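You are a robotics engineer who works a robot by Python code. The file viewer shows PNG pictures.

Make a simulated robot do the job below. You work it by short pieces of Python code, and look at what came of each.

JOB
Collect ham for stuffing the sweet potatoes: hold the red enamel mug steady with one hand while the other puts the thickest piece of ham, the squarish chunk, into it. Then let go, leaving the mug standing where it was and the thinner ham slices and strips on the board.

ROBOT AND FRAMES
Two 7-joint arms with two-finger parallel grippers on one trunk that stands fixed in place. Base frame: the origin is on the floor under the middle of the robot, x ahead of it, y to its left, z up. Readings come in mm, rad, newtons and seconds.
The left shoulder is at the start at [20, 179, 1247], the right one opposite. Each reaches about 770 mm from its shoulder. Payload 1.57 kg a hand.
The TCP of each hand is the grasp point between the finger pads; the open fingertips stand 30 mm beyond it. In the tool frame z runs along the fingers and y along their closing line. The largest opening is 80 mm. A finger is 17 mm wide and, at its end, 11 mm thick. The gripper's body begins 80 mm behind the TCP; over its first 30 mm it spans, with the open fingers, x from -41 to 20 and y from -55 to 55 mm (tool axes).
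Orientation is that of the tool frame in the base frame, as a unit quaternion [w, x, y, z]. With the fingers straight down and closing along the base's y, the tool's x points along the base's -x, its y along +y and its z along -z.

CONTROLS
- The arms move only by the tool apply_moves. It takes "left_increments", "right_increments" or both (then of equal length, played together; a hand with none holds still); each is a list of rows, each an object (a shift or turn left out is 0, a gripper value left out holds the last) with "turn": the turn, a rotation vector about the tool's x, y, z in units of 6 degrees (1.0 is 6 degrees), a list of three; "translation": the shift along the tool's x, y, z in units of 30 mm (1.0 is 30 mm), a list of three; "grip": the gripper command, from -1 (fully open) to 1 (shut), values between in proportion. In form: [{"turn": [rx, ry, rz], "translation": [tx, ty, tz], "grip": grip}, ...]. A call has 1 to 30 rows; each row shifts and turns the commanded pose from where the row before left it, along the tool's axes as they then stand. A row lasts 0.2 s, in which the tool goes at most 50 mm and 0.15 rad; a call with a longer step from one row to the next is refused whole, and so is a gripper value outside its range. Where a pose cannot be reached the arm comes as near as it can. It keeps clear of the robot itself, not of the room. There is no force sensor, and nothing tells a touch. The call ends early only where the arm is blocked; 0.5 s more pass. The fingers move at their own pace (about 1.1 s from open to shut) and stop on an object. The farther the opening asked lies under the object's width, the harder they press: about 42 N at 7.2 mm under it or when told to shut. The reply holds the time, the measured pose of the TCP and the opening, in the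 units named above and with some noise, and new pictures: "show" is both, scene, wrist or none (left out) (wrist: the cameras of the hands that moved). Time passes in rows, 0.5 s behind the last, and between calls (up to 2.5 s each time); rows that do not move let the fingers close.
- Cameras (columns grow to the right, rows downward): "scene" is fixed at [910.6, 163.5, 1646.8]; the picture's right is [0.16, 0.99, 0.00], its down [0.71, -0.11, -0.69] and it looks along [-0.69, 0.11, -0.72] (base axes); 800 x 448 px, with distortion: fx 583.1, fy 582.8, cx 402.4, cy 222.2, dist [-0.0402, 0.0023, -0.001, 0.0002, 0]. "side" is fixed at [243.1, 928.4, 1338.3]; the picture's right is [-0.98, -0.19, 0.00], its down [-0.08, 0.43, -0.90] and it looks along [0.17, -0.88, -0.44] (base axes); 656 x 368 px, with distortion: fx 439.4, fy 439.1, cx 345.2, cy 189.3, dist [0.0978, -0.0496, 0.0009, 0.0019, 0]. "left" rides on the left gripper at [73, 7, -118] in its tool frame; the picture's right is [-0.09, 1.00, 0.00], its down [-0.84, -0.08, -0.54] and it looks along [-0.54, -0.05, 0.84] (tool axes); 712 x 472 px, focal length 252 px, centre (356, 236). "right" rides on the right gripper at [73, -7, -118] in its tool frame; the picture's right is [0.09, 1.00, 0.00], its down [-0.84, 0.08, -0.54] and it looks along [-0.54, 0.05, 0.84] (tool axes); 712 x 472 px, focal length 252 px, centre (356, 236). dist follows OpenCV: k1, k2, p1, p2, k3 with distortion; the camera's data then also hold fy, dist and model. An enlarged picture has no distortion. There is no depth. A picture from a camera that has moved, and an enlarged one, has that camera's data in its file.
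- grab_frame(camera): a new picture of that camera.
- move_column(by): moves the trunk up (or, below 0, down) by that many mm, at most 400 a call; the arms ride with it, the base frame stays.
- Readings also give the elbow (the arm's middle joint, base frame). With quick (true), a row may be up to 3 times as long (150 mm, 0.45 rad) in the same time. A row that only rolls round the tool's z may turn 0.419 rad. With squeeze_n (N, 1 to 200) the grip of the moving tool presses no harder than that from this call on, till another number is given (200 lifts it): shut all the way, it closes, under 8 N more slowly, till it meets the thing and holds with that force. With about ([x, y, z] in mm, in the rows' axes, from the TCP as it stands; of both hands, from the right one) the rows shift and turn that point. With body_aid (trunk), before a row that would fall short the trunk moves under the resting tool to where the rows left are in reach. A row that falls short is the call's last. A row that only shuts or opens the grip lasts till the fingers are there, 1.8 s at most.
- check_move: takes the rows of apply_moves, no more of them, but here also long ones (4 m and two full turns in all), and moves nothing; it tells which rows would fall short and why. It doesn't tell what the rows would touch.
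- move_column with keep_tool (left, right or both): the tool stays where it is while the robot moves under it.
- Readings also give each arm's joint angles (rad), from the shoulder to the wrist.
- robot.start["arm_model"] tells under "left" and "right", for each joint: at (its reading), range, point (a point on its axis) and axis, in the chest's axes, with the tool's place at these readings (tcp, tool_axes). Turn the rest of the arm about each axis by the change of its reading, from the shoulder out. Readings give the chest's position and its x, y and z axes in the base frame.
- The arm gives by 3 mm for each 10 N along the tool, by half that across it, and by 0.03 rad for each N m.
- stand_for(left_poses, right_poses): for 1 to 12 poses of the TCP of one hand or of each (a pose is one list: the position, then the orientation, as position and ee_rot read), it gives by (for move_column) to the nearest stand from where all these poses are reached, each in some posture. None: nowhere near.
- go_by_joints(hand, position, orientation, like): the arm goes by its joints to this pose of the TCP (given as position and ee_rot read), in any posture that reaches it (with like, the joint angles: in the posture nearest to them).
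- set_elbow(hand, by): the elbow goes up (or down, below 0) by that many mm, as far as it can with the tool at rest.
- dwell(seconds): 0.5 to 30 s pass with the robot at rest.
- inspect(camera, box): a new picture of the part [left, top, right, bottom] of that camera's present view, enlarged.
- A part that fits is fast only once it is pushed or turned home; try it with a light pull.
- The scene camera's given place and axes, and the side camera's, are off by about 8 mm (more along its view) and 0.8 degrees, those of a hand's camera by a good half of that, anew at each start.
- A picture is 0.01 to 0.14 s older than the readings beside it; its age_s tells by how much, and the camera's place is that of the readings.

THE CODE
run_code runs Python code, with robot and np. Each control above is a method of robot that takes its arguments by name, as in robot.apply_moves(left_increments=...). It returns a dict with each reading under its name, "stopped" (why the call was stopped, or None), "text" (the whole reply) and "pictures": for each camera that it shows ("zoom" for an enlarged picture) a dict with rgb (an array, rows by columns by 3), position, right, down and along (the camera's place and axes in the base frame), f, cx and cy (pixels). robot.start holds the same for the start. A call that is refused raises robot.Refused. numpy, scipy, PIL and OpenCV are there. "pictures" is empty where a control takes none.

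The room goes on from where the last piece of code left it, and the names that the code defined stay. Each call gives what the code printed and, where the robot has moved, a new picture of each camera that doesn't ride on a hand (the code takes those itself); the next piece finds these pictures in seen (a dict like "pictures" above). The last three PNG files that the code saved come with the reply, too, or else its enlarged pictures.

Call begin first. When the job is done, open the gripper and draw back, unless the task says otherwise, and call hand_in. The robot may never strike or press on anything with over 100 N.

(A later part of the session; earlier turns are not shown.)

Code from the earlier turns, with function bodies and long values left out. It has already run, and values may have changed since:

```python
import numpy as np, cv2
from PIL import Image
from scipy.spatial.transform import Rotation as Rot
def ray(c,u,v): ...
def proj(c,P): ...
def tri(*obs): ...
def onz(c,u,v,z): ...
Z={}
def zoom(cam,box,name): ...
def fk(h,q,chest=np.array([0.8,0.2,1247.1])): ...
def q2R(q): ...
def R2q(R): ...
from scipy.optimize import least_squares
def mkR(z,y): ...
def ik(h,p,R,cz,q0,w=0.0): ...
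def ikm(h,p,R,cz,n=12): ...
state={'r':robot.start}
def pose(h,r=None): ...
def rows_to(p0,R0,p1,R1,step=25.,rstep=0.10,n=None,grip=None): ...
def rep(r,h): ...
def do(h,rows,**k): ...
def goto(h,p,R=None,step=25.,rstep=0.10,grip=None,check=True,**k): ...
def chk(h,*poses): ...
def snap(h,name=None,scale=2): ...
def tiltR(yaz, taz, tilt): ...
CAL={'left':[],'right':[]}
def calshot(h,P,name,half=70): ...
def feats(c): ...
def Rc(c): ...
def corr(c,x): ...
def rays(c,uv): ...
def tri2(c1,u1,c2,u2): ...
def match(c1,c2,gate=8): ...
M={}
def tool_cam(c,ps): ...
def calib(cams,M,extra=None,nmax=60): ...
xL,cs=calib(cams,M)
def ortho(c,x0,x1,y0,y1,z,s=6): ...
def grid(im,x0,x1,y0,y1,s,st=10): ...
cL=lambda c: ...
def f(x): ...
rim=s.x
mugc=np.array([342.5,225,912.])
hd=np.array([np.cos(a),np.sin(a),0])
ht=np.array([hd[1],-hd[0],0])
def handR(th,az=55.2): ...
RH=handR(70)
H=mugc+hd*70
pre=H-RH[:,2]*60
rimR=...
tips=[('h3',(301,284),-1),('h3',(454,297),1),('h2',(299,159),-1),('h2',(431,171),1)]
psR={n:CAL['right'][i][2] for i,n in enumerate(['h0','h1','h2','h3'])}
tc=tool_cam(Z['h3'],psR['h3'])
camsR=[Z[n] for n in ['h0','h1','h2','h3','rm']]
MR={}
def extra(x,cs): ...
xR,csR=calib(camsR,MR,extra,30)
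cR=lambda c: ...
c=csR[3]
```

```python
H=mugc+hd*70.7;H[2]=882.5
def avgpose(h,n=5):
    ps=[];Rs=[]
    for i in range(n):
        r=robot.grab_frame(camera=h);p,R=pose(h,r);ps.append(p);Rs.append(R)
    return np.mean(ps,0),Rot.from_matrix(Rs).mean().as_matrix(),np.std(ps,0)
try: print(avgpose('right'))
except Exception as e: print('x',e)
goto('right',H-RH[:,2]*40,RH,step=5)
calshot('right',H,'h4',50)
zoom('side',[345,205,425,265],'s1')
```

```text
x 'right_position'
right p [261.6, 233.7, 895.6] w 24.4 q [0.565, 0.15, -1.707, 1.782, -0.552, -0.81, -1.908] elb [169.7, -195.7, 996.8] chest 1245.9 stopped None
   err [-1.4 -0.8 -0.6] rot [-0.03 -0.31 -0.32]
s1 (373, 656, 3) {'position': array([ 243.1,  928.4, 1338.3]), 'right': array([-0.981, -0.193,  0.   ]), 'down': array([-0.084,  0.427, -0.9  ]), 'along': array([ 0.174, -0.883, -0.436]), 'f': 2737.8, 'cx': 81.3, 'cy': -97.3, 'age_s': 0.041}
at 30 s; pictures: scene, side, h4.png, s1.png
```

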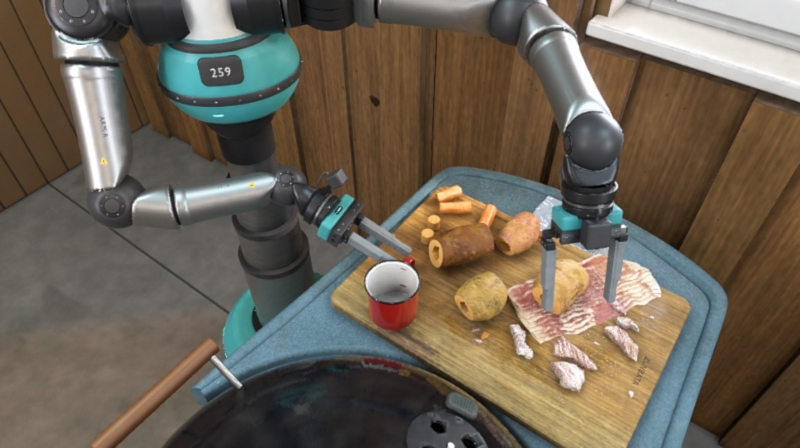

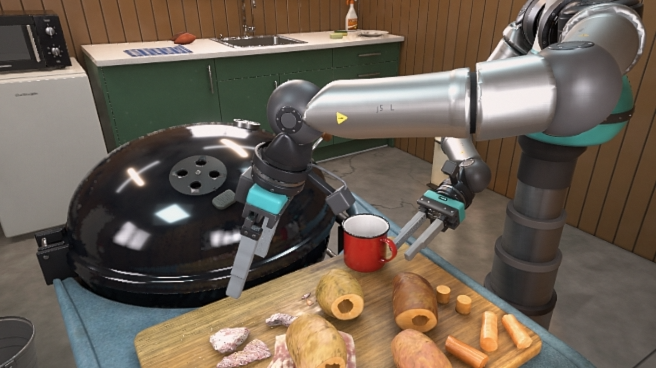

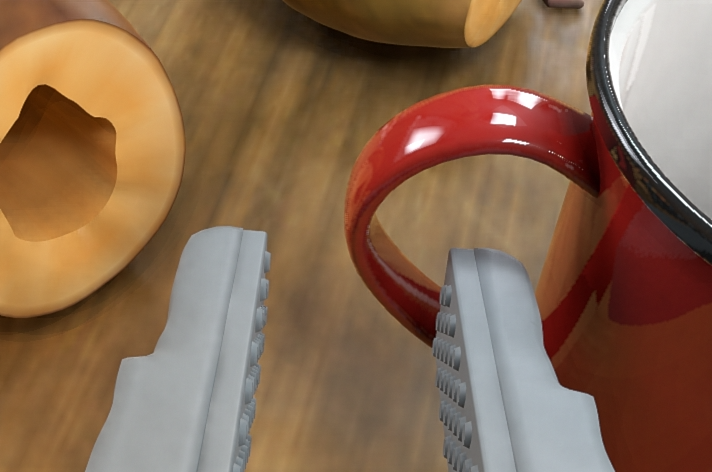

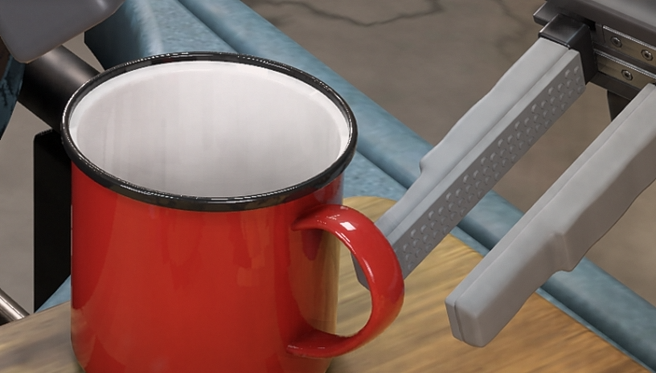

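```python
print('potato face',tri((csR[2],172,190),(cL(Z['b1']),526,22)), 'outer tip',H+15*RH[:,2]+hd*20)
do('right',[{'translation':[0,0,3/30]}]*4)
rep(state['r'],'right')
calshot('right',H,'h5',50)
zoom('side',[345,205,425,265],'s1')
```

```text
potato face (array([255.1, 314.2, 866.8]), [1.1, 1.1]) outer tip [276.066 288.338 877.37 ]
right p [269.7, 243.4, 890.0] w 24.4 q [0.574, 0.119, -1.696, 1.724, -0.546, -0.782, -1.897] elb [175.5, -187.5, 999.6] chest 1245.9 stopped None
s1 (373, 656, 3) {'position': array([ 243.1,  928.4, 1338.3]), 'right': array([-0.981, -0.193,  0.   ]), 'down': array([-0.084,  0.427, -0.9  ]), 'along': array([ 0.174, -0.883, -0.436]), 'f': 2737.8, 'cx': 81.3, 'cy': -97.3, 'age_s': 0.029}
at 31 s; pictures: scene, side, h5.png, s1.png
```

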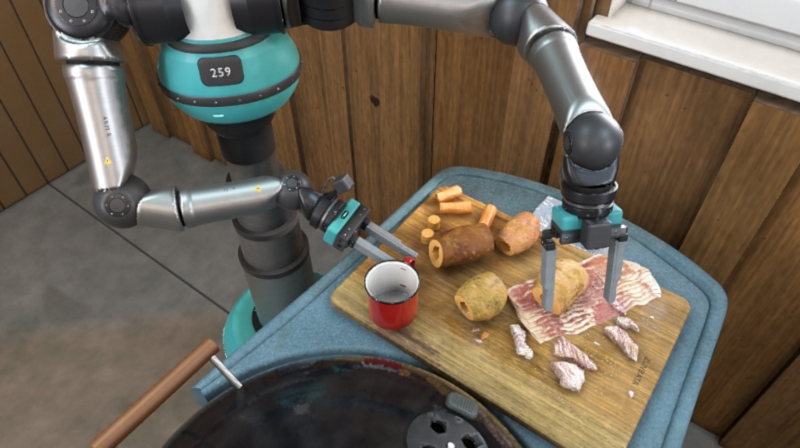

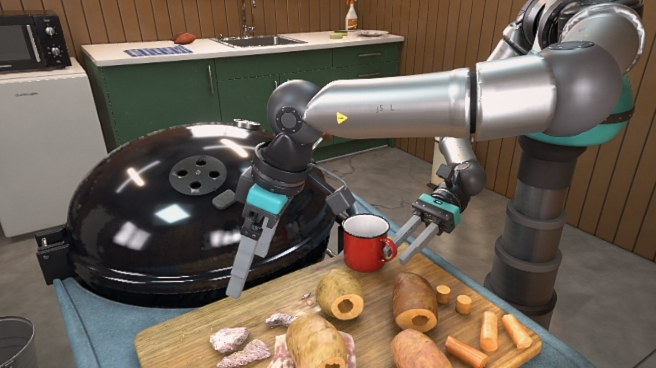

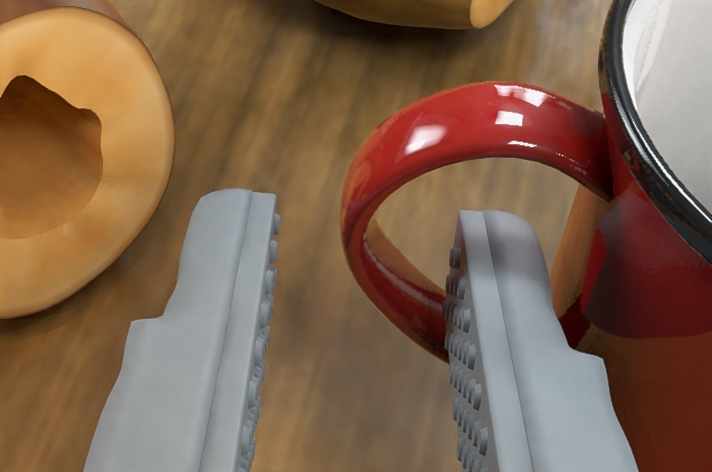

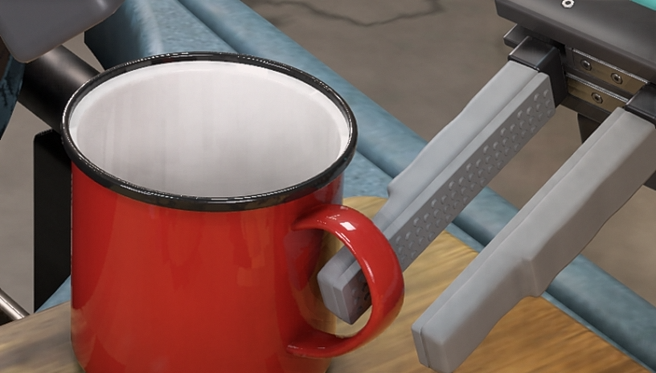

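```python
do('right',[{'translation':[0,0,3/30]}]*4)
rep(state['r'],'right')
calshot('right',H,'h6',50)
zoom('side',[345,205,425,265],'s1')
```

```text
right p [276.7, 252.9, 887.8] w 24.4 q [0.578, 0.086, -1.689, 1.669, -0.545, -0.759, -1.887] elb [173.4, -177.2, 996.9] chest 1245.9 stopped None
s1 (373, 656, 3) {'position': array([ 243.1,  928.4, 1338.3]), 'right': array([-0.981, -0.193,  0.   ]), 'down': array([-0.084,  0.427, -0.9  ]), 'along': array([ 0.174, -0.883, -0.436]), 'f': 2737.8, 'cx': 81.3, 'cy': -97.3, 'age_s': 0.031}
at 33 s; pictures: scene, side, h6.png, s1.png
```

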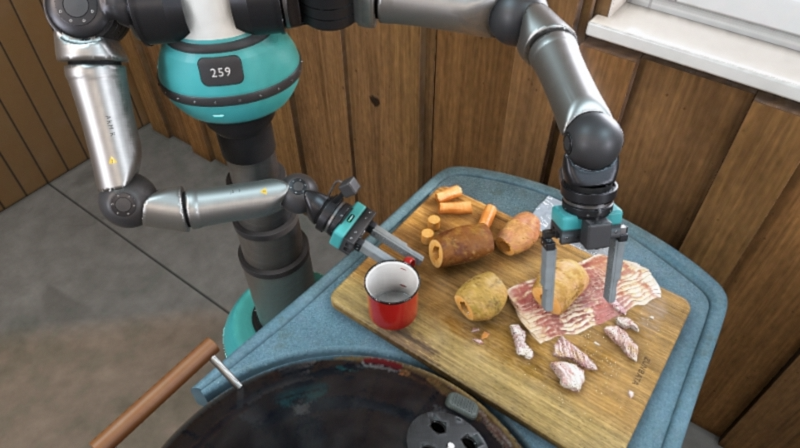

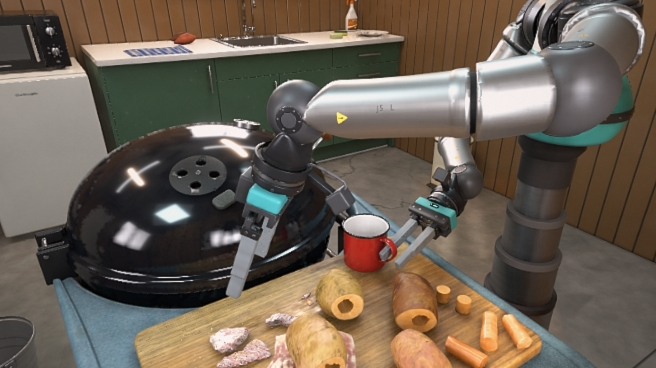

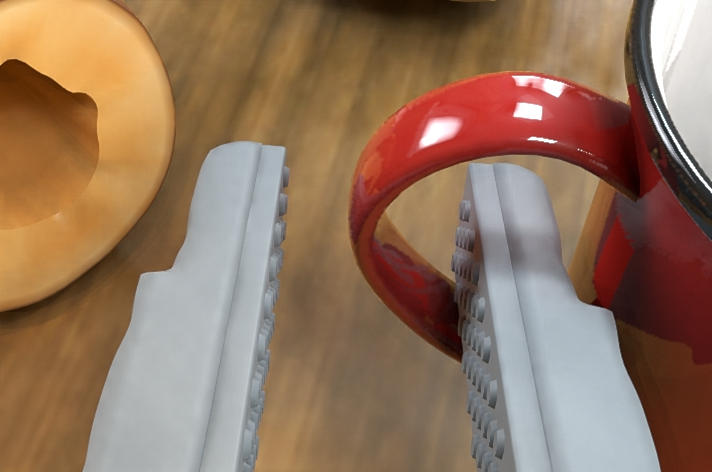

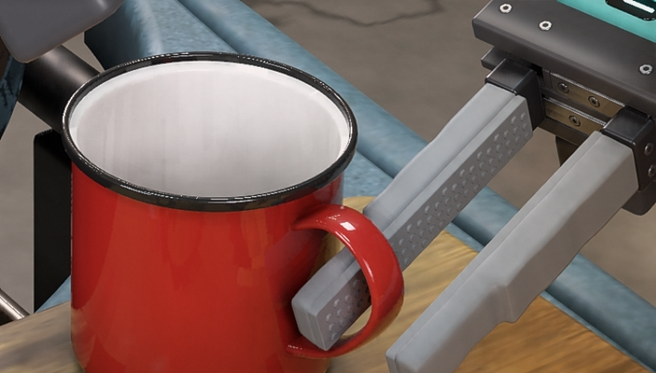

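```python
r=do('right',[{'grip':0.72}],squeeze_n=14);rep(r,'right')
r=do('right',[{'grip':1.0},{},{}],squeeze_n=14);rep(r,'right')
calshot('right',H,'h7',50)
zoom('side',[335,200,425,280],'s2')
zoom('scene',[340,230,460,340],'s3')
```

```text
right p [277.1, 252.7, 889.0] w 14.0 q [0.578, 0.086, -1.689, 1.67, -0.545, -0.761, -1.89] elb [173.4, -177.2, 996.9] chest 1245.9 stopped None
right p [277.0, 252.7, 888.9] w 14.0 q [0.578, 0.086, -1.689, 1.67, -0.546, -0.759, -1.888] elb [173.4, -177.2, 996.9] chest 1245.9 stopped None
s2 (373, 656, 3) {'position': array([ 243.1,  928.4, 1338.3]), 'right': array([-0.981, -0.193,  0.   ]), 'down': array([-0.084,  0.427, -0.9  ]), 'along': array([ 0.174, -0.883, -0.436]), 'f': 2057.6, 'cx': 165.8, 'cy': -50.1, 'age_s': 0.043}
s3 (448, 800, 3) {'position': array([ 910.6,  163.5, 1646.8]), 'right': array([0.156, 0.988, 0.   ]), 'down': array([ 0.712, -0.112, -0.694]), 'along': array([-0.685,  0.108, -0.72 ]), 'f': 2366.4, 'cx': 409.7, 'cy': -31.9, 'age_s': 0.04}
at 38 s; pictures: scene, side, h7.png, s2.png, s3.png
```

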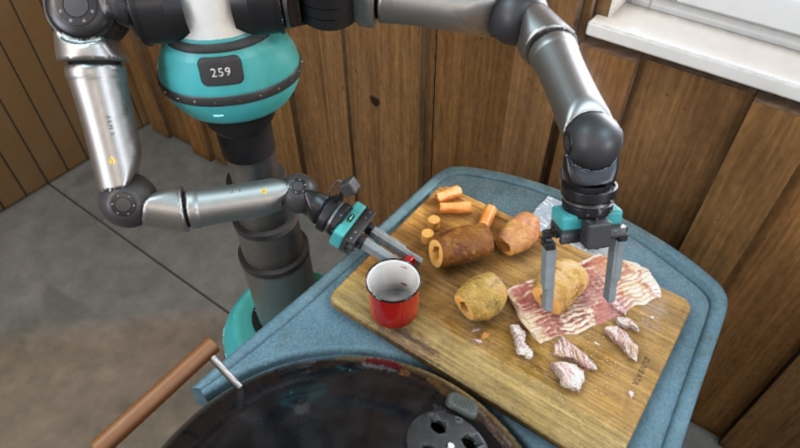

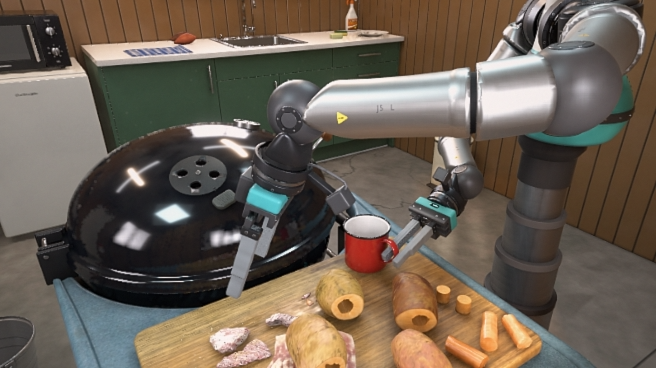

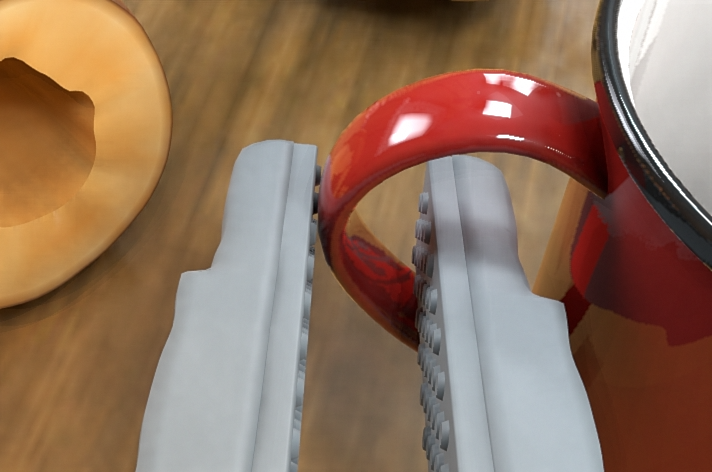

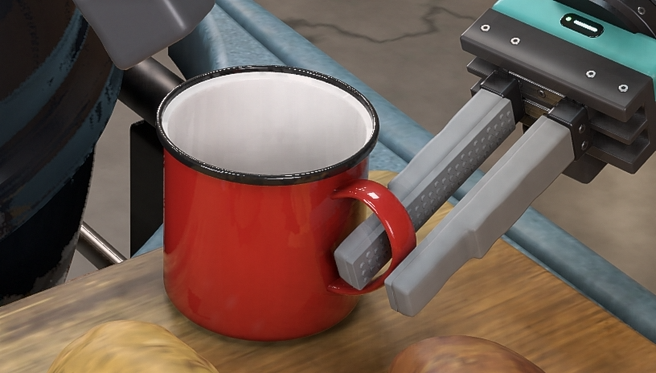

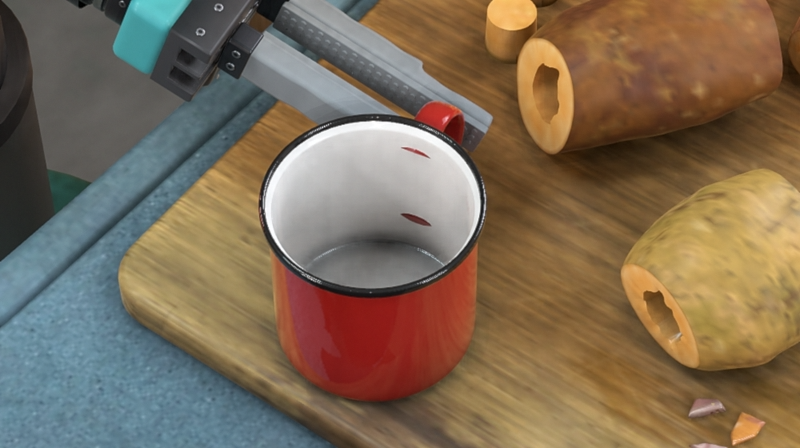

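```python
PA=np.vstack([tri2(cs[i],u1,cs[j],u2)[0] for (i,j),(u1,u2) in M.items()]);print('highest nearby',PA[np.argsort(-PA[:,2])[:8]].round())
RL=tiltR(88,-2,20);T=np.array([514,473.2,839.]);G=T-30*RL[:,2];print(G)
chk('left',(G+[0,0,60],RL),(G,RL))
do('left',[{'grip':1-52/40}])
r=goto('left',G+[0,0,55],RL,step=15);rep(r,'right')
calshot('left',[510,473,845],'g0',60)
zoom('side',[180,200,400,368],'s2')
```

```text
highest nearby [[521. 464. 855.]
 [510. 471. 854.]
 [512. 465. 854.]
 [502. 471. 853.]
 [499. 473. 853.]
 [516. 473. 852.]
 [511. 462. 852.]
 [499. 473. 852.]]
[503.746 473.558 867.191]
every row is in reach
left p [501.7, 476.5, 922.6] w 52.3 q [1.23, 1.065, -1.494, 0.958, 1.621, -0.948, -0.175] elb [174.0, 420.3, 1191.4] chest 1245.9 stopped None
   err [-2.   2.9  0.4] rot [-0.21 -0.03  0.13]
right p [277.1, 252.6, 888.8] w 14.0 q [0.578, 0.087, -1.689, 1.67, -0.546, -0.759, -1.89] elb [173.4, -177.2, 996.9] chest 1245.9 stopped None
s2 (373, 656, 3) {'position': array([ 243.1,  928.4, 1338.3]), 'right': array([-0.981, -0.193,  0.   ]), 'down': array([-0.084,  0.427, -0.9  ]), 'along': array([ 0.174, -0.883, -0.436]), 'f': 991.0, 'cx': 450.5, 'cy': -23.8, 'age_s': 0.043}
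at 42 s; pictures: scene, side, g0.png, s2.png
```

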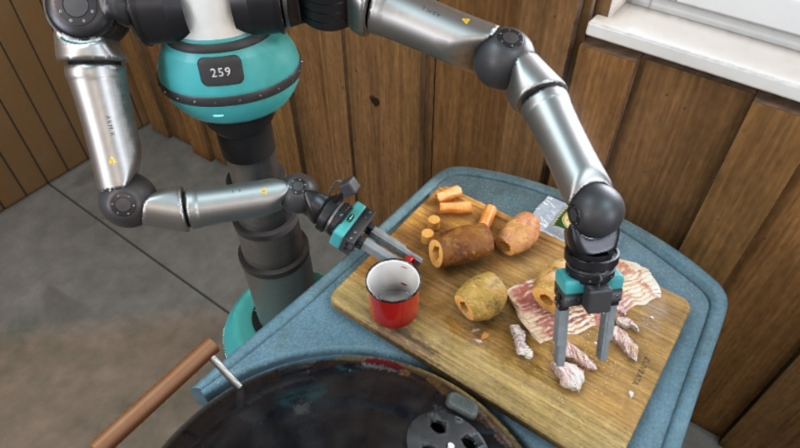

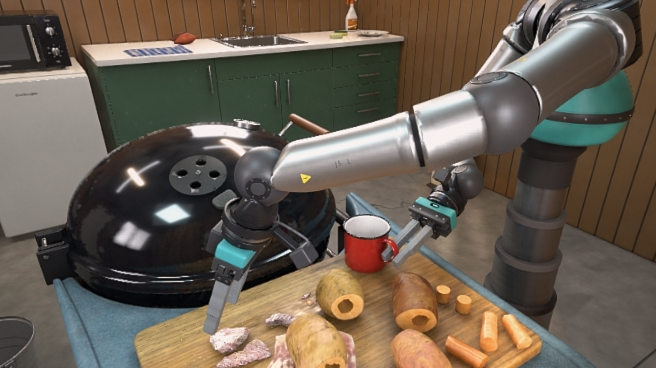

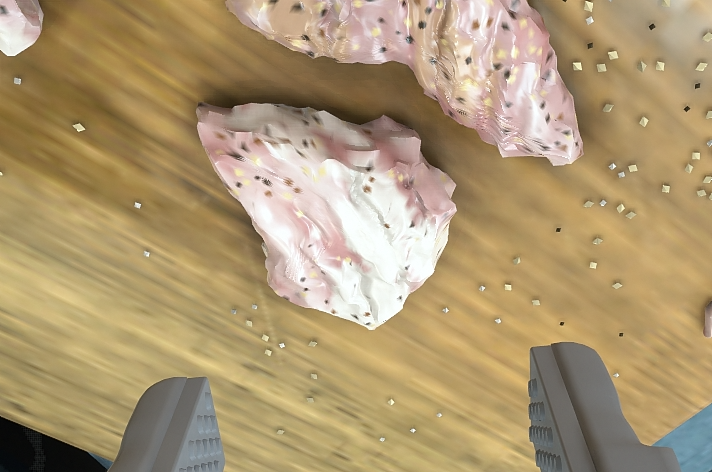

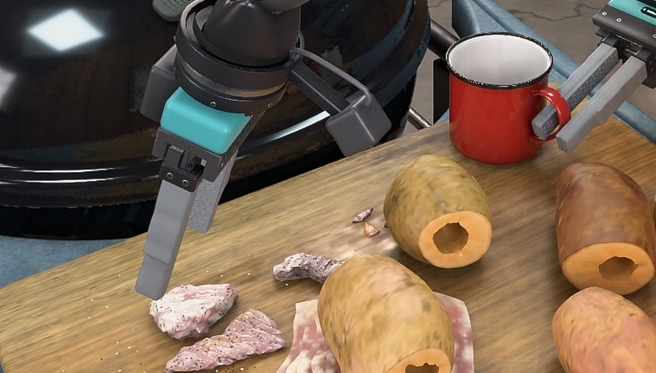

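```python
pc,_=tri((cL(c0left),826/2,212/2),(cR(c0right),1283/2,272/2));print('potato centre',pc,'top about',2*pc[2]-838,'camera at grasp',G+RL@np.array([73,7,-118]))
r=goto('left',G+[0,0,22],RL,step=10)
def footprint(name,w):
    z=calshot('left',[510,473,845],name,60);c=cL(z);p,R=pose('left')
    x0,x1,y0,y1,s=470,550,430,530,8
    im=ortho(c,x0,x1,y0,y1,843,s);grid(im,x0,x1,y0,y1,s)
    tip=p+30*R[:,2];tip=tip+[0,0,839-tip[2]];c0=tip-R[:,2]*4/0.94
    for sg in (-1,1):
        q=[c0+R[:,1]*sg*a+np.array([b,0,0]) for a,b in [(w/2,-9),(w/2,9),(w/2+11,9),(w/2+11,-9)]]
        cv2.polylines(im,[np.array([[(P[1]-y0)*s,(P[0]-x0)*s] for P in q],np.int32)],True,(0,255,0),1)
    Image.fromarray(im).save('fp.png');print('tip',p+30*R[:,2])
footprint('g1',52)
zoom('side',[180,240,380,368],'s2')
```

```text
potato centre [366.6 498.6 887.2] top about 936.4000000000001 camera at grasp [395.1   484.356 953.107]
left p [504.8, 471.1, 889.9] w 52.3 q [1.155, 1.004, -1.475, 0.862, 1.655, -0.89, -0.227] elb [187.9, 411.4, 1177.9] chest 1245.9 stopped None
   err [ 1.1 -2.5  0.7] rot [ 0.2  -0.04 -0.17]
tip [515.071 470.638 861.717]
s2 (373, 656, 3) {'position': array([ 243.1,  928.4, 1338.3]), 'right': array([-0.981, -0.193,  0.   ]), 'down': array([-0.084,  0.427, -0.9  ]), 'along': array([ 0.174, -0.883, -0.436]), 'f': 1301.9, 'cx': 518.3, 'cy': -148.3, 'age_s': 0.03}
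at 46 s; pictures: scene, side, g1.png, fp.png, s2.png
```

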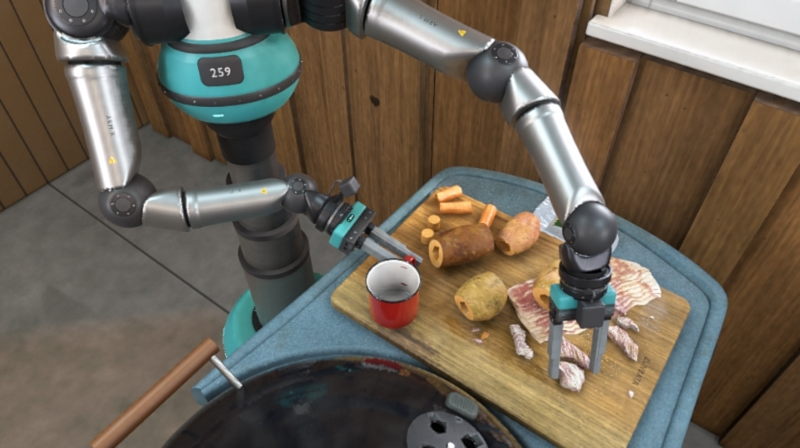

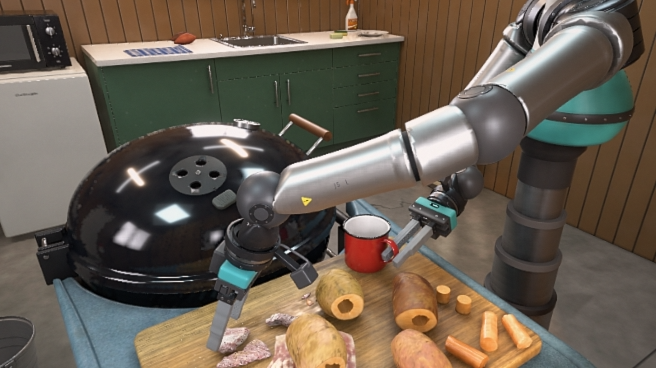

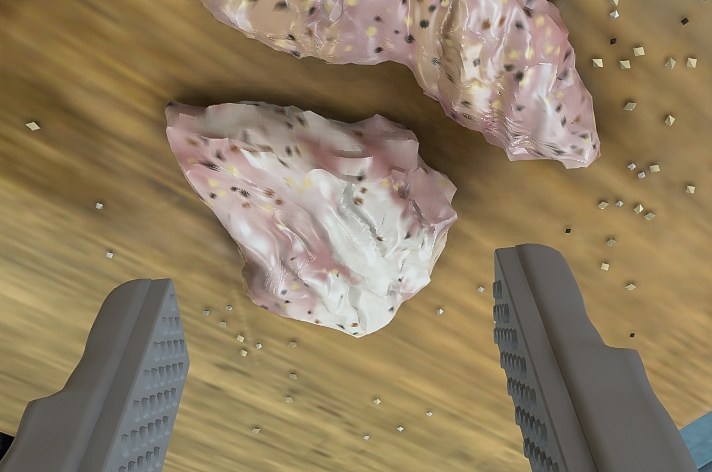

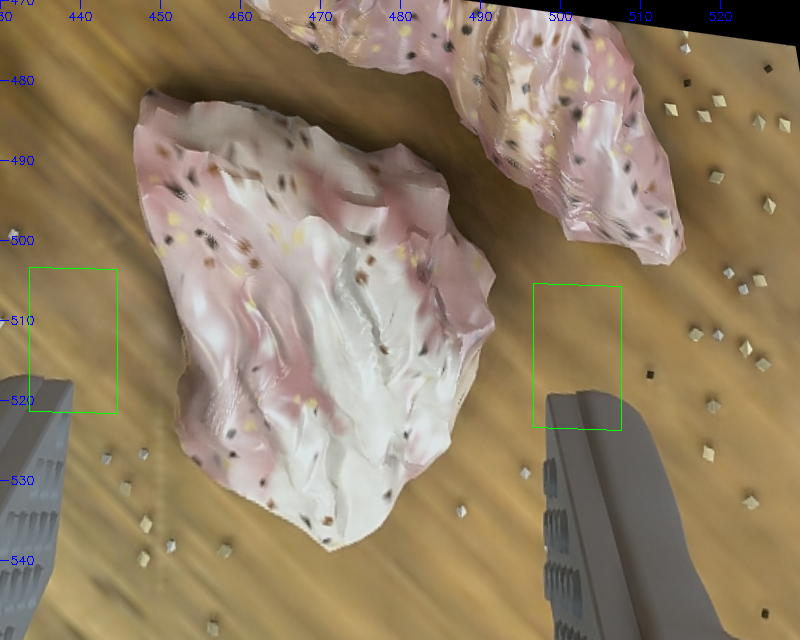

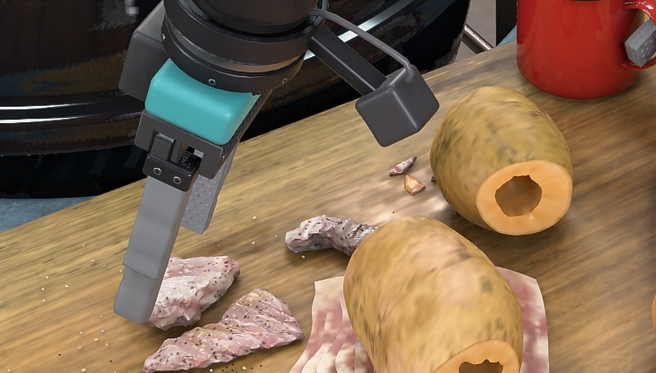

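```python
def shift(h,d,step=5.,**k):
    p,R=pose(h);r=do(h,rows_to(p,R,p+np.array(d,float),R,step),**k);rep(r,h);p,R=pose(h);print('   tip',(p+30*R[:,2]).round(1));return r
shift('left',[-1,1,-13],4)
zoom('right',[230,40,450,190],'rz')
footprint('g2',52)
```

```text
left p [503.9, 473.5, 875.5] w 52.3 q [1.122, 0.976, -1.463, 0.813, 1.67, -0.867, -0.262] elb [188.3, 405.7, 1170.0] chest 1245.9 stopped None
   tip [514.2 473.1 847.3]
rz (472, 712, 3) {'position': array([222.5, 187. , 998.8]), 'right': array([ 0.835, -0.542,  0.096]), 'down': array([-0.387, -0.702, -0.598]), 'along': array([ 0.391,  0.462, -0.796]), 'f': 794.3, 'cx': 406.3, 'cy': 616.7, 'age_s': 0.031}
tip [514.172 473.146 847.316]
at 51 s; pictures: scene, side, rz.png, g2.png, fp.png
```

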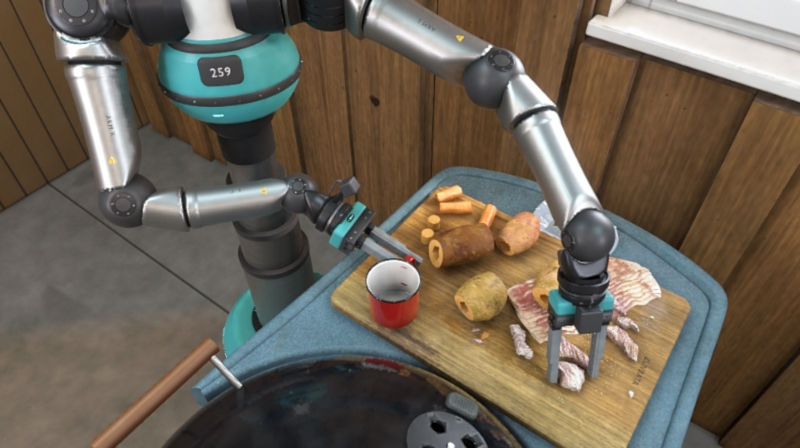

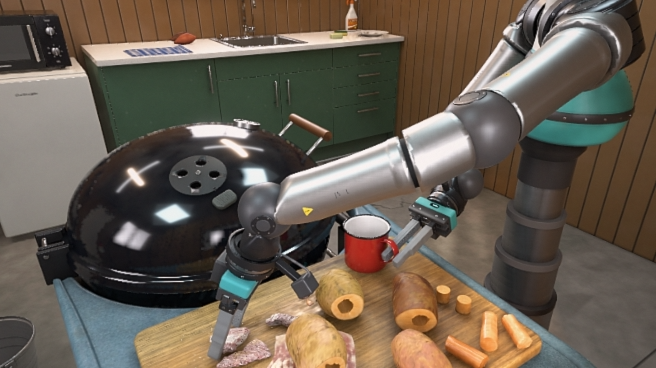

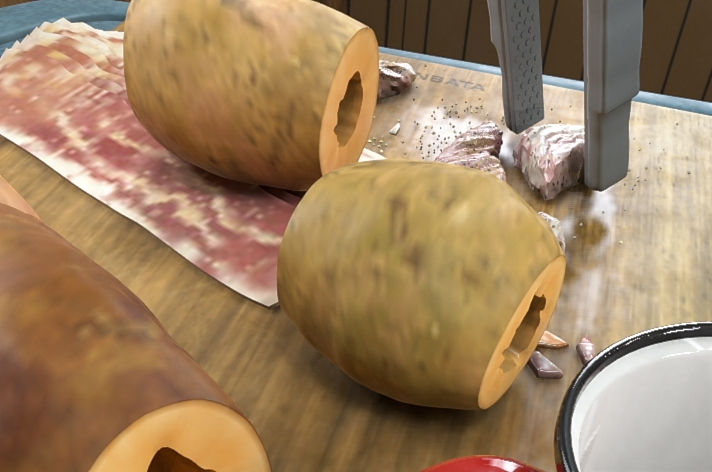

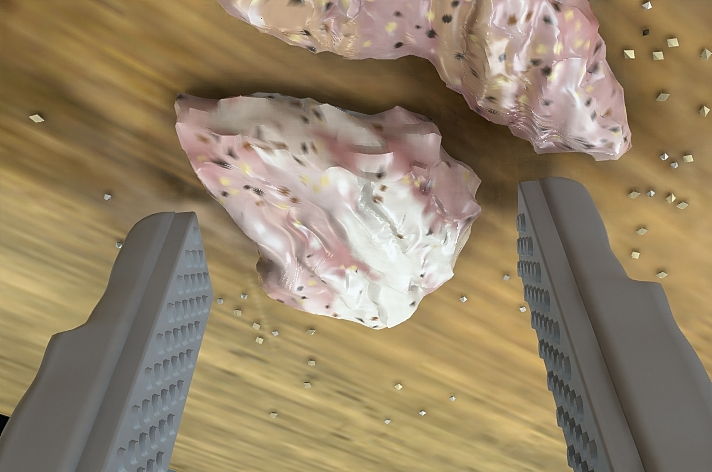

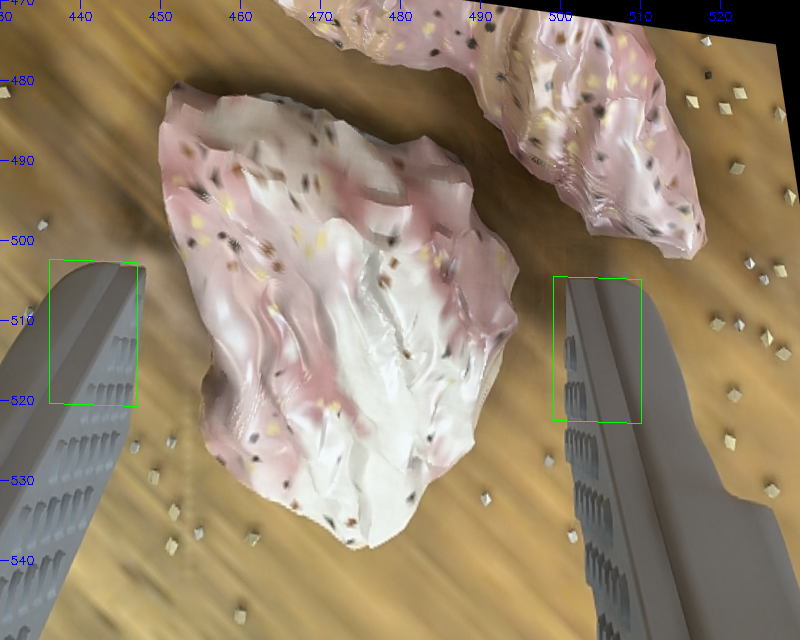

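```python
shift('left',[0,0,-8],3)
r=do('left',[{'grip':1.0},{},{}],squeeze_n=12);rep(r,'left');rep(r,'right')
calshot('left',[510,473,845],'g3',60)
zoom('right',[300,40,450,140],'rz')
```

```text
left p [503.4, 473.6, 870.3] w 52.1 q [1.108, 0.963, -1.457, 0.792, 1.674, -0.855, -0.271] elb [192.3, 402.1, 1164.8] chest 1246.9 stopped None
   tip [513.7 473.3 842.1]
left p [503.4, 473.3, 870.3] w 21.1 q [1.105, 0.967, -1.452, 0.801, 1.672, -0.852, -0.272] elb [191.0, 402.1, 1165.6] chest 1246.8 stopped None
right p [276.3, 251.9, 889.4] w 13.9 q [0.578, 0.086, -1.689, 1.67, -0.545, -0.761, -1.89] elb [173.4, -177.2, 996.9] chest 1246.8 stopped None
rz (472, 712, 3) {'position': array([222.3, 186.6, 998.9]), 'right': array([ 0.835, -0.542,  0.096]), 'down': array([-0.388, -0.702, -0.597]), 'along': array([ 0.391,  0.462, -0.796]), 'f': 1191.4, 'cx': 266.3, 'cy': 925.1, 'age_s': 0.042}
at 58 s; pictures: scene, side, g3.png, rz.png
```

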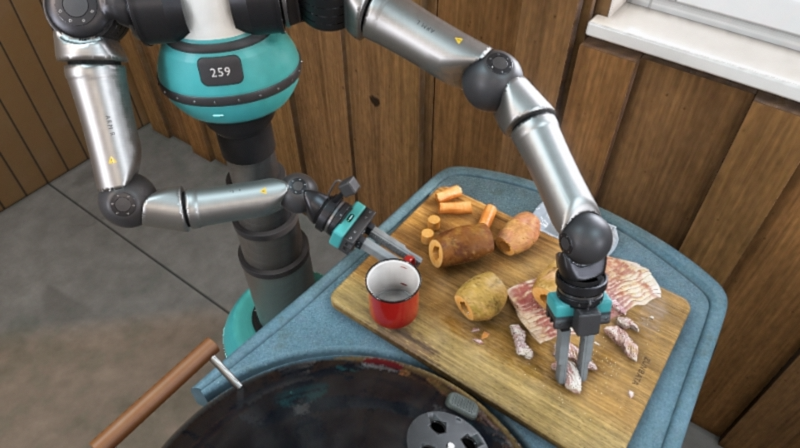

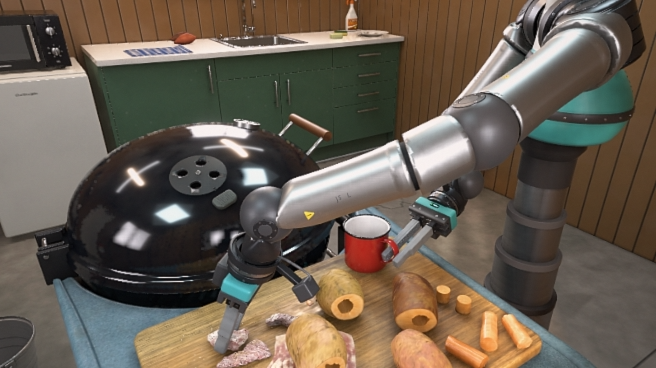

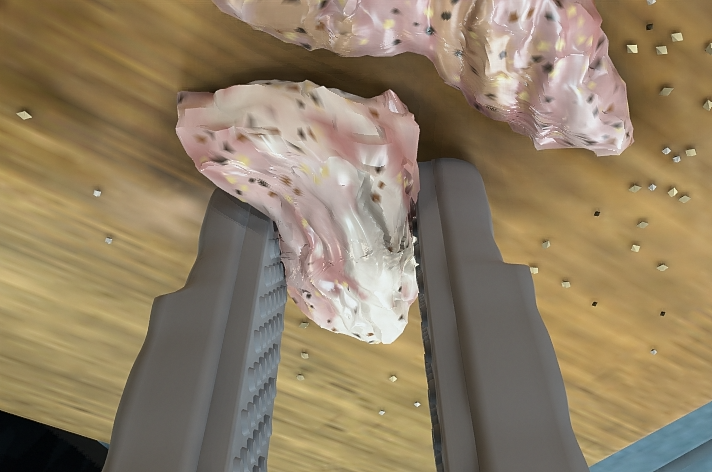

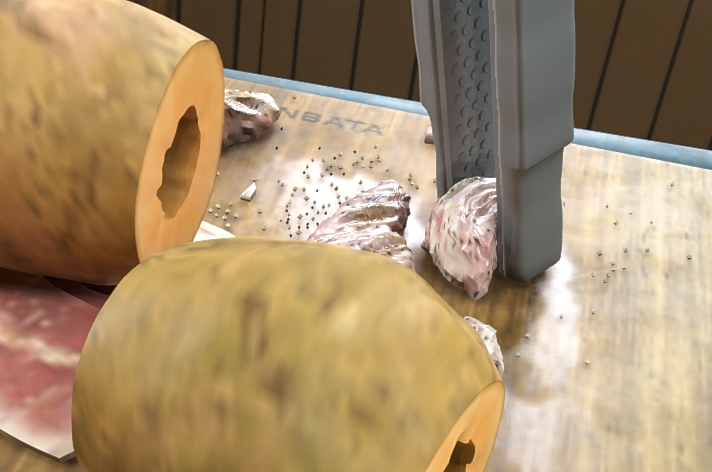

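```python
r=do('left',[{'grip':1-26/40},{}]);rep(r,'left')
calshot('left',[510,473,845],'g4',60)
shift('left',[0,0,25],5)
calshot('left',[510,473,870],'g5',60)
zoom('right',[300,20,450,120],'rz')
```

```text
left p [504.1, 475.3, 869.8] w 25.8 q [1.124, 0.965, -1.499, 0.791, 1.705, -0.836, -0.279] elb [191.8, 405.0, 1167.6] chest 1248.2 stopped None
left p [502.0, 473.4, 893.1] w 26.0 q [1.169, 1.018, -1.503, 0.885, 1.662, -0.88, -0.218] elb [184.1, 409.6, 1181.4] chest 1248.2 stopped None
   tip [512.4 473.  865. ]
rz (472, 712, 3) {'position': array([221.6, 187.6, 998.5]), 'right': array([ 0.834, -0.543,  0.097]), 'down': array([-0.388, -0.702, -0.597]), 'along': array([ 0.393,  0.46 , -0.796]), 'f': 1191.4, 'cx': 266.3, 'cy': 1019.5, 'age_s': 0.053}
at 64 s; pictures: scene, side, g4.png, g5.png, rz.png
```

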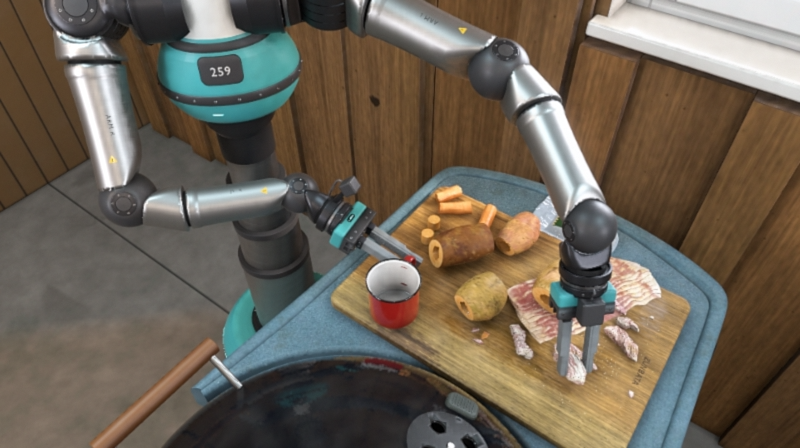

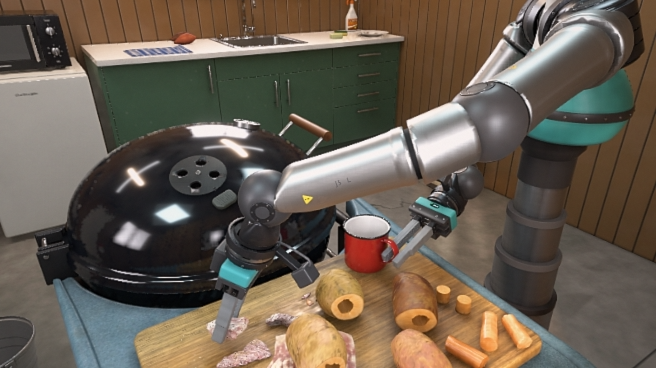

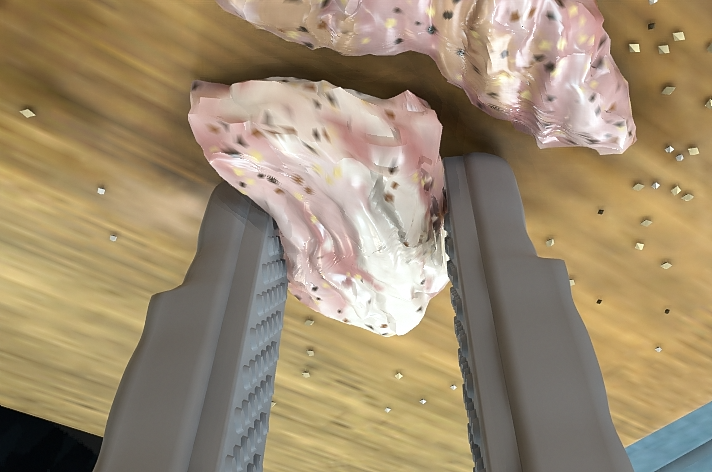

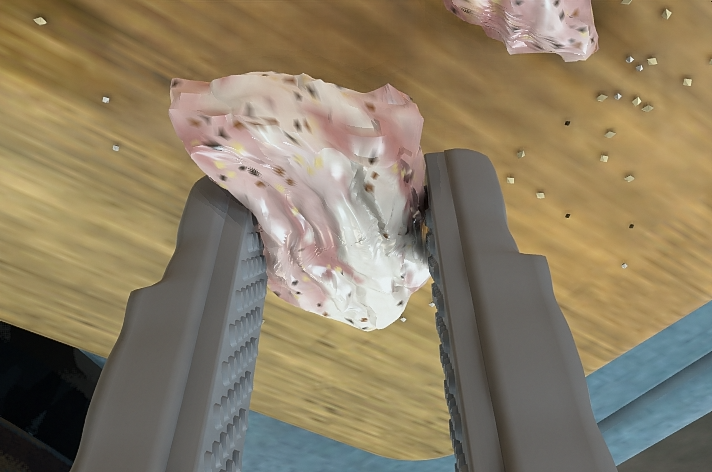

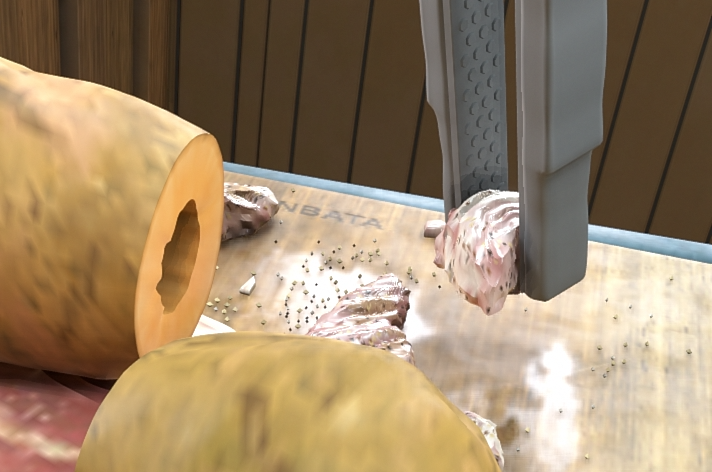

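```python
RM=tiltR(20,0,0)
chk('left',([490,473,995],RL),([400,350,1000],tiltR(55,0,10)),([340,229,995],RM),([340,229,880],RM))
goto('left',[490,473,995],RL,step=15)
goto('left',[400,350,1000],tiltR(55,0,10),step=15,rstep=0.07)
r=goto('left',[340,232,995],RM,step=15,rstep=0.07);rep(r,'right')
calshot('left',[340,227,930],'m0',100)
zoom('side',[300,140,460,290],'s2')
snap('right','r1')
```

```text
every row is in reach
left p [492.4, 474.0, 996.4] w 26.0 q [1.358, 1.176, -1.449, 1.141, 1.553, -1.126, -0.082] elb [152.0, 435.1, 1223.8] chest 1248.2 stopped None
   err [2.4 1.  1.4] rot [-0.21  0.31  0.13]
left p [401.1, 349.3, 999.9] w 26.0 q [1.422, 1.323, -1.531, 1.826, 1.428, -1.328, -0.094] elb [116.1, 453.9, 1232.9] chest 1245.6 stopped None
   err [ 1.1 -0.7 -0.1] rot [ 0.36 -0.1   0.02]
left p [338.3, 232.8, 993.4] w 26.0 q [1.435, 1.161, -1.573, 2.11, 1.457, -1.492, -0.265] elb [162.0, 433.9, 1228.4] chest 1247.1 stopped None
   err [-1.7  0.8 -1.6] rot [-0.09  0.07 -0.11]
right p [276.2, 253.5, 888.8] w 13.8 q [0.574, 0.084, -1.689, 1.663, -0.552, -0.757, -1.885] elb [178.1, -176.7, 999.9] chest 1247.1 stopped None
s2 (373, 656, 3) {'position': array([ 243.1,  928.4, 1338.3]), 'right': array([-0.981, -0.193,  0.   ]), 'down': array([-0.084,  0.427, -0.9  ]), 'along': array([ 0.174, -0.883, -0.436]), 'f': 1097.2, 'cx': 242.2, 'cy': 123.0, 'age_s': 0.043}
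at 74 s; pictures: scene, side, m0.png, s2.png, r1.png
```

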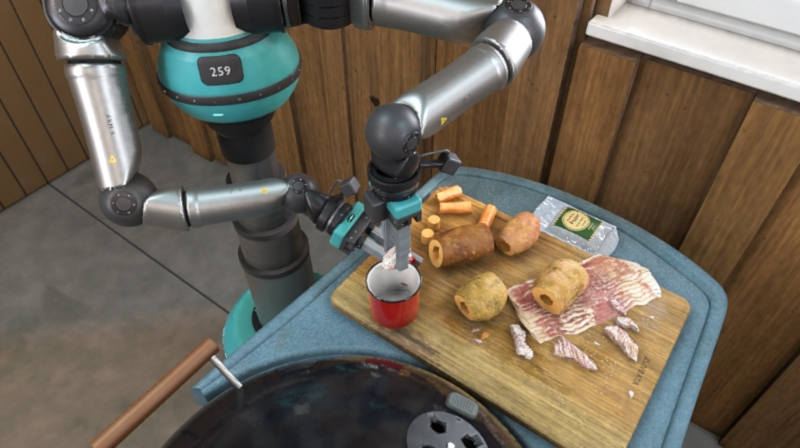

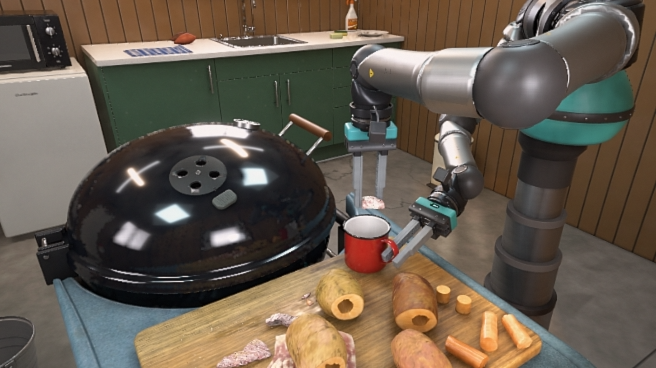

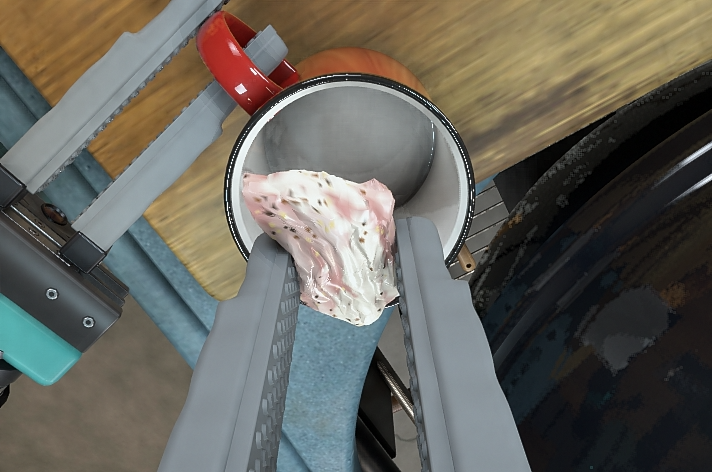

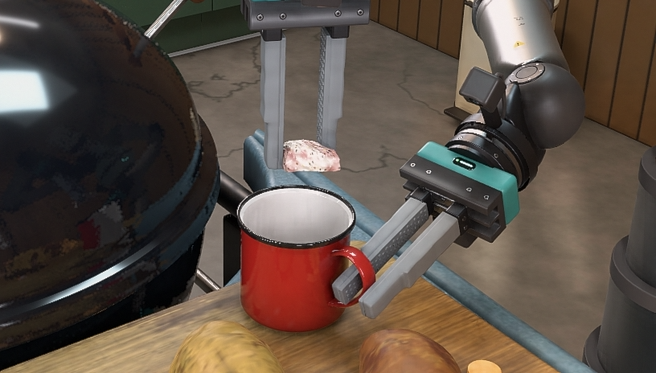

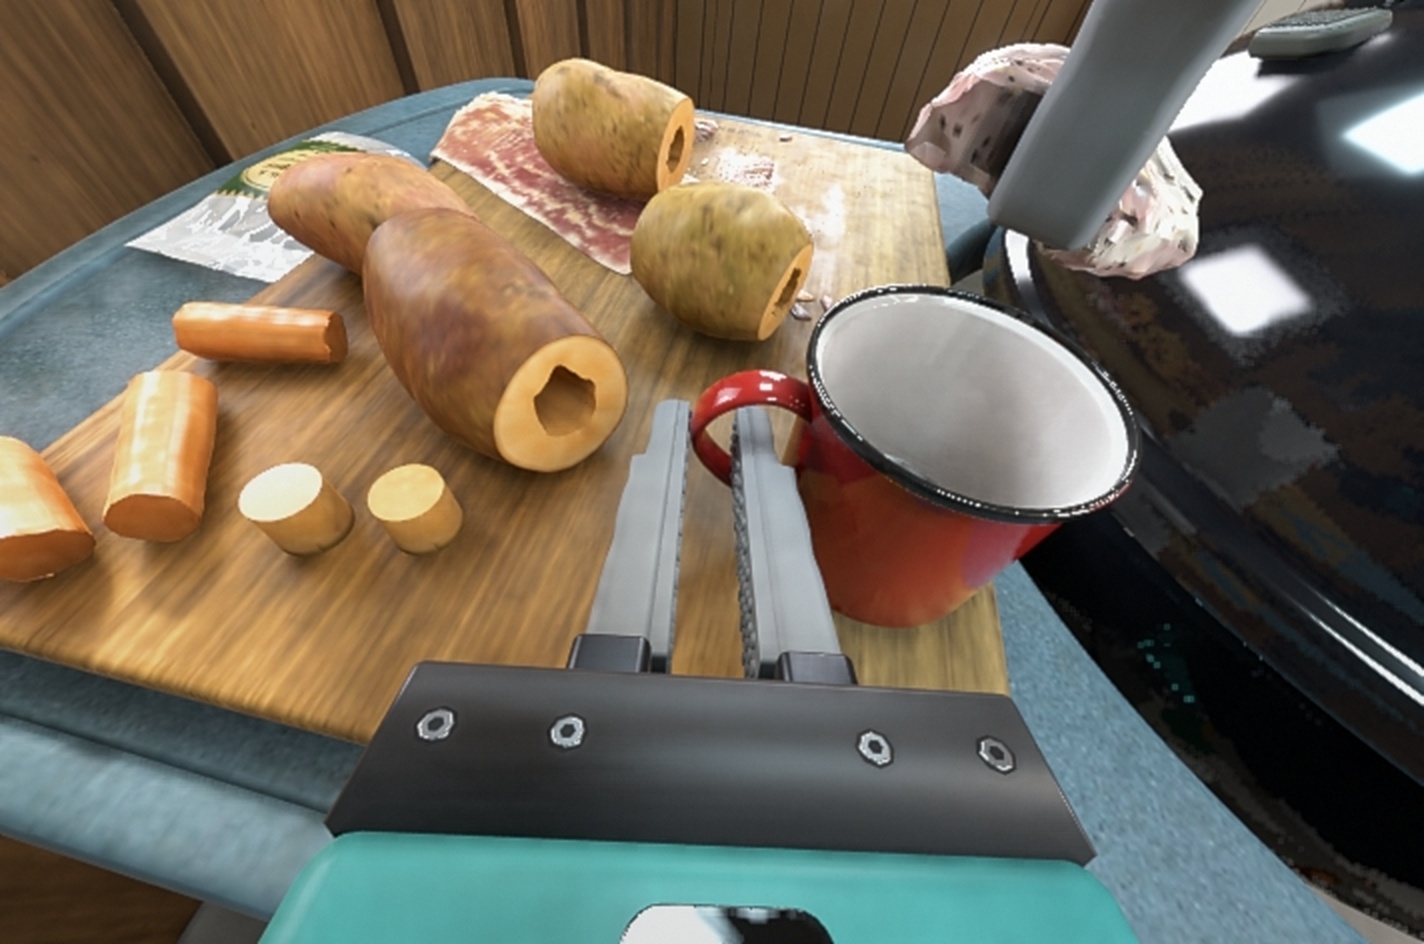

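```python
def fitrim(c,L):
    P=np.array([onz(c,u,v,rim[2]) for u,v in L])[:,:2]
    s=least_squares(lambda x:np.hypot(*(P-x[:2]).T)-x[2],[340,227,44]);print('rim',s.x,s.fun.round(1));return s.x
m=fitrim(cL(Z['m0']),[(224,200),(476,200),(350,72),(262,108),(440,112),(245,260),(455,258),(393,304)])
p,R=pose('left');print('corner',onz(cL(Z['m0']),243,177,p[2]-30+8)-p,'tail',onz(cL(Z['m0']),365,325,p[2]-30-2)-p)
mc=m[:2]
goto('left',[mc[0]+3.5,mc[1]-2.5,958],RM,step=7)
calshot('left',[340,227,915],'m1',80)
zoom('right',[380,60,600,280],'rz')
```

```text
rim [338.402 228.448  44.185] [ 0.   0.4  0.3 -0.3 -0.4  0.3  0.1 -0.4]
corner [-32.6  19.6 -22. ] tail [  9.1 -20.4 -32. ]
left p [343.9, 228.0, 959.9] w 26.0 q [1.361, 1.115, -1.604, 2.063, 1.382, -1.421, -0.257] elb [171.6, 427.5, 1216.6] chest 1247.0 stopped None
   err [2.  2.1 1.9] rot [-0.03  0.16 -0.11]
rz (472, 712, 3) {'position': array([222.3, 187.1, 999.2]), 'right': array([ 0.835, -0.542,  0.097]), 'down': array([-0.386, -0.702, -0.598]), 'along': array([ 0.392,  0.462, -0.796]), 'f': 541.5, 'cx': 68.5, 'cy': 377.6, 'age_s': 0.024}
at 79 s; pictures: scene, side, m1.png, rz.png
```

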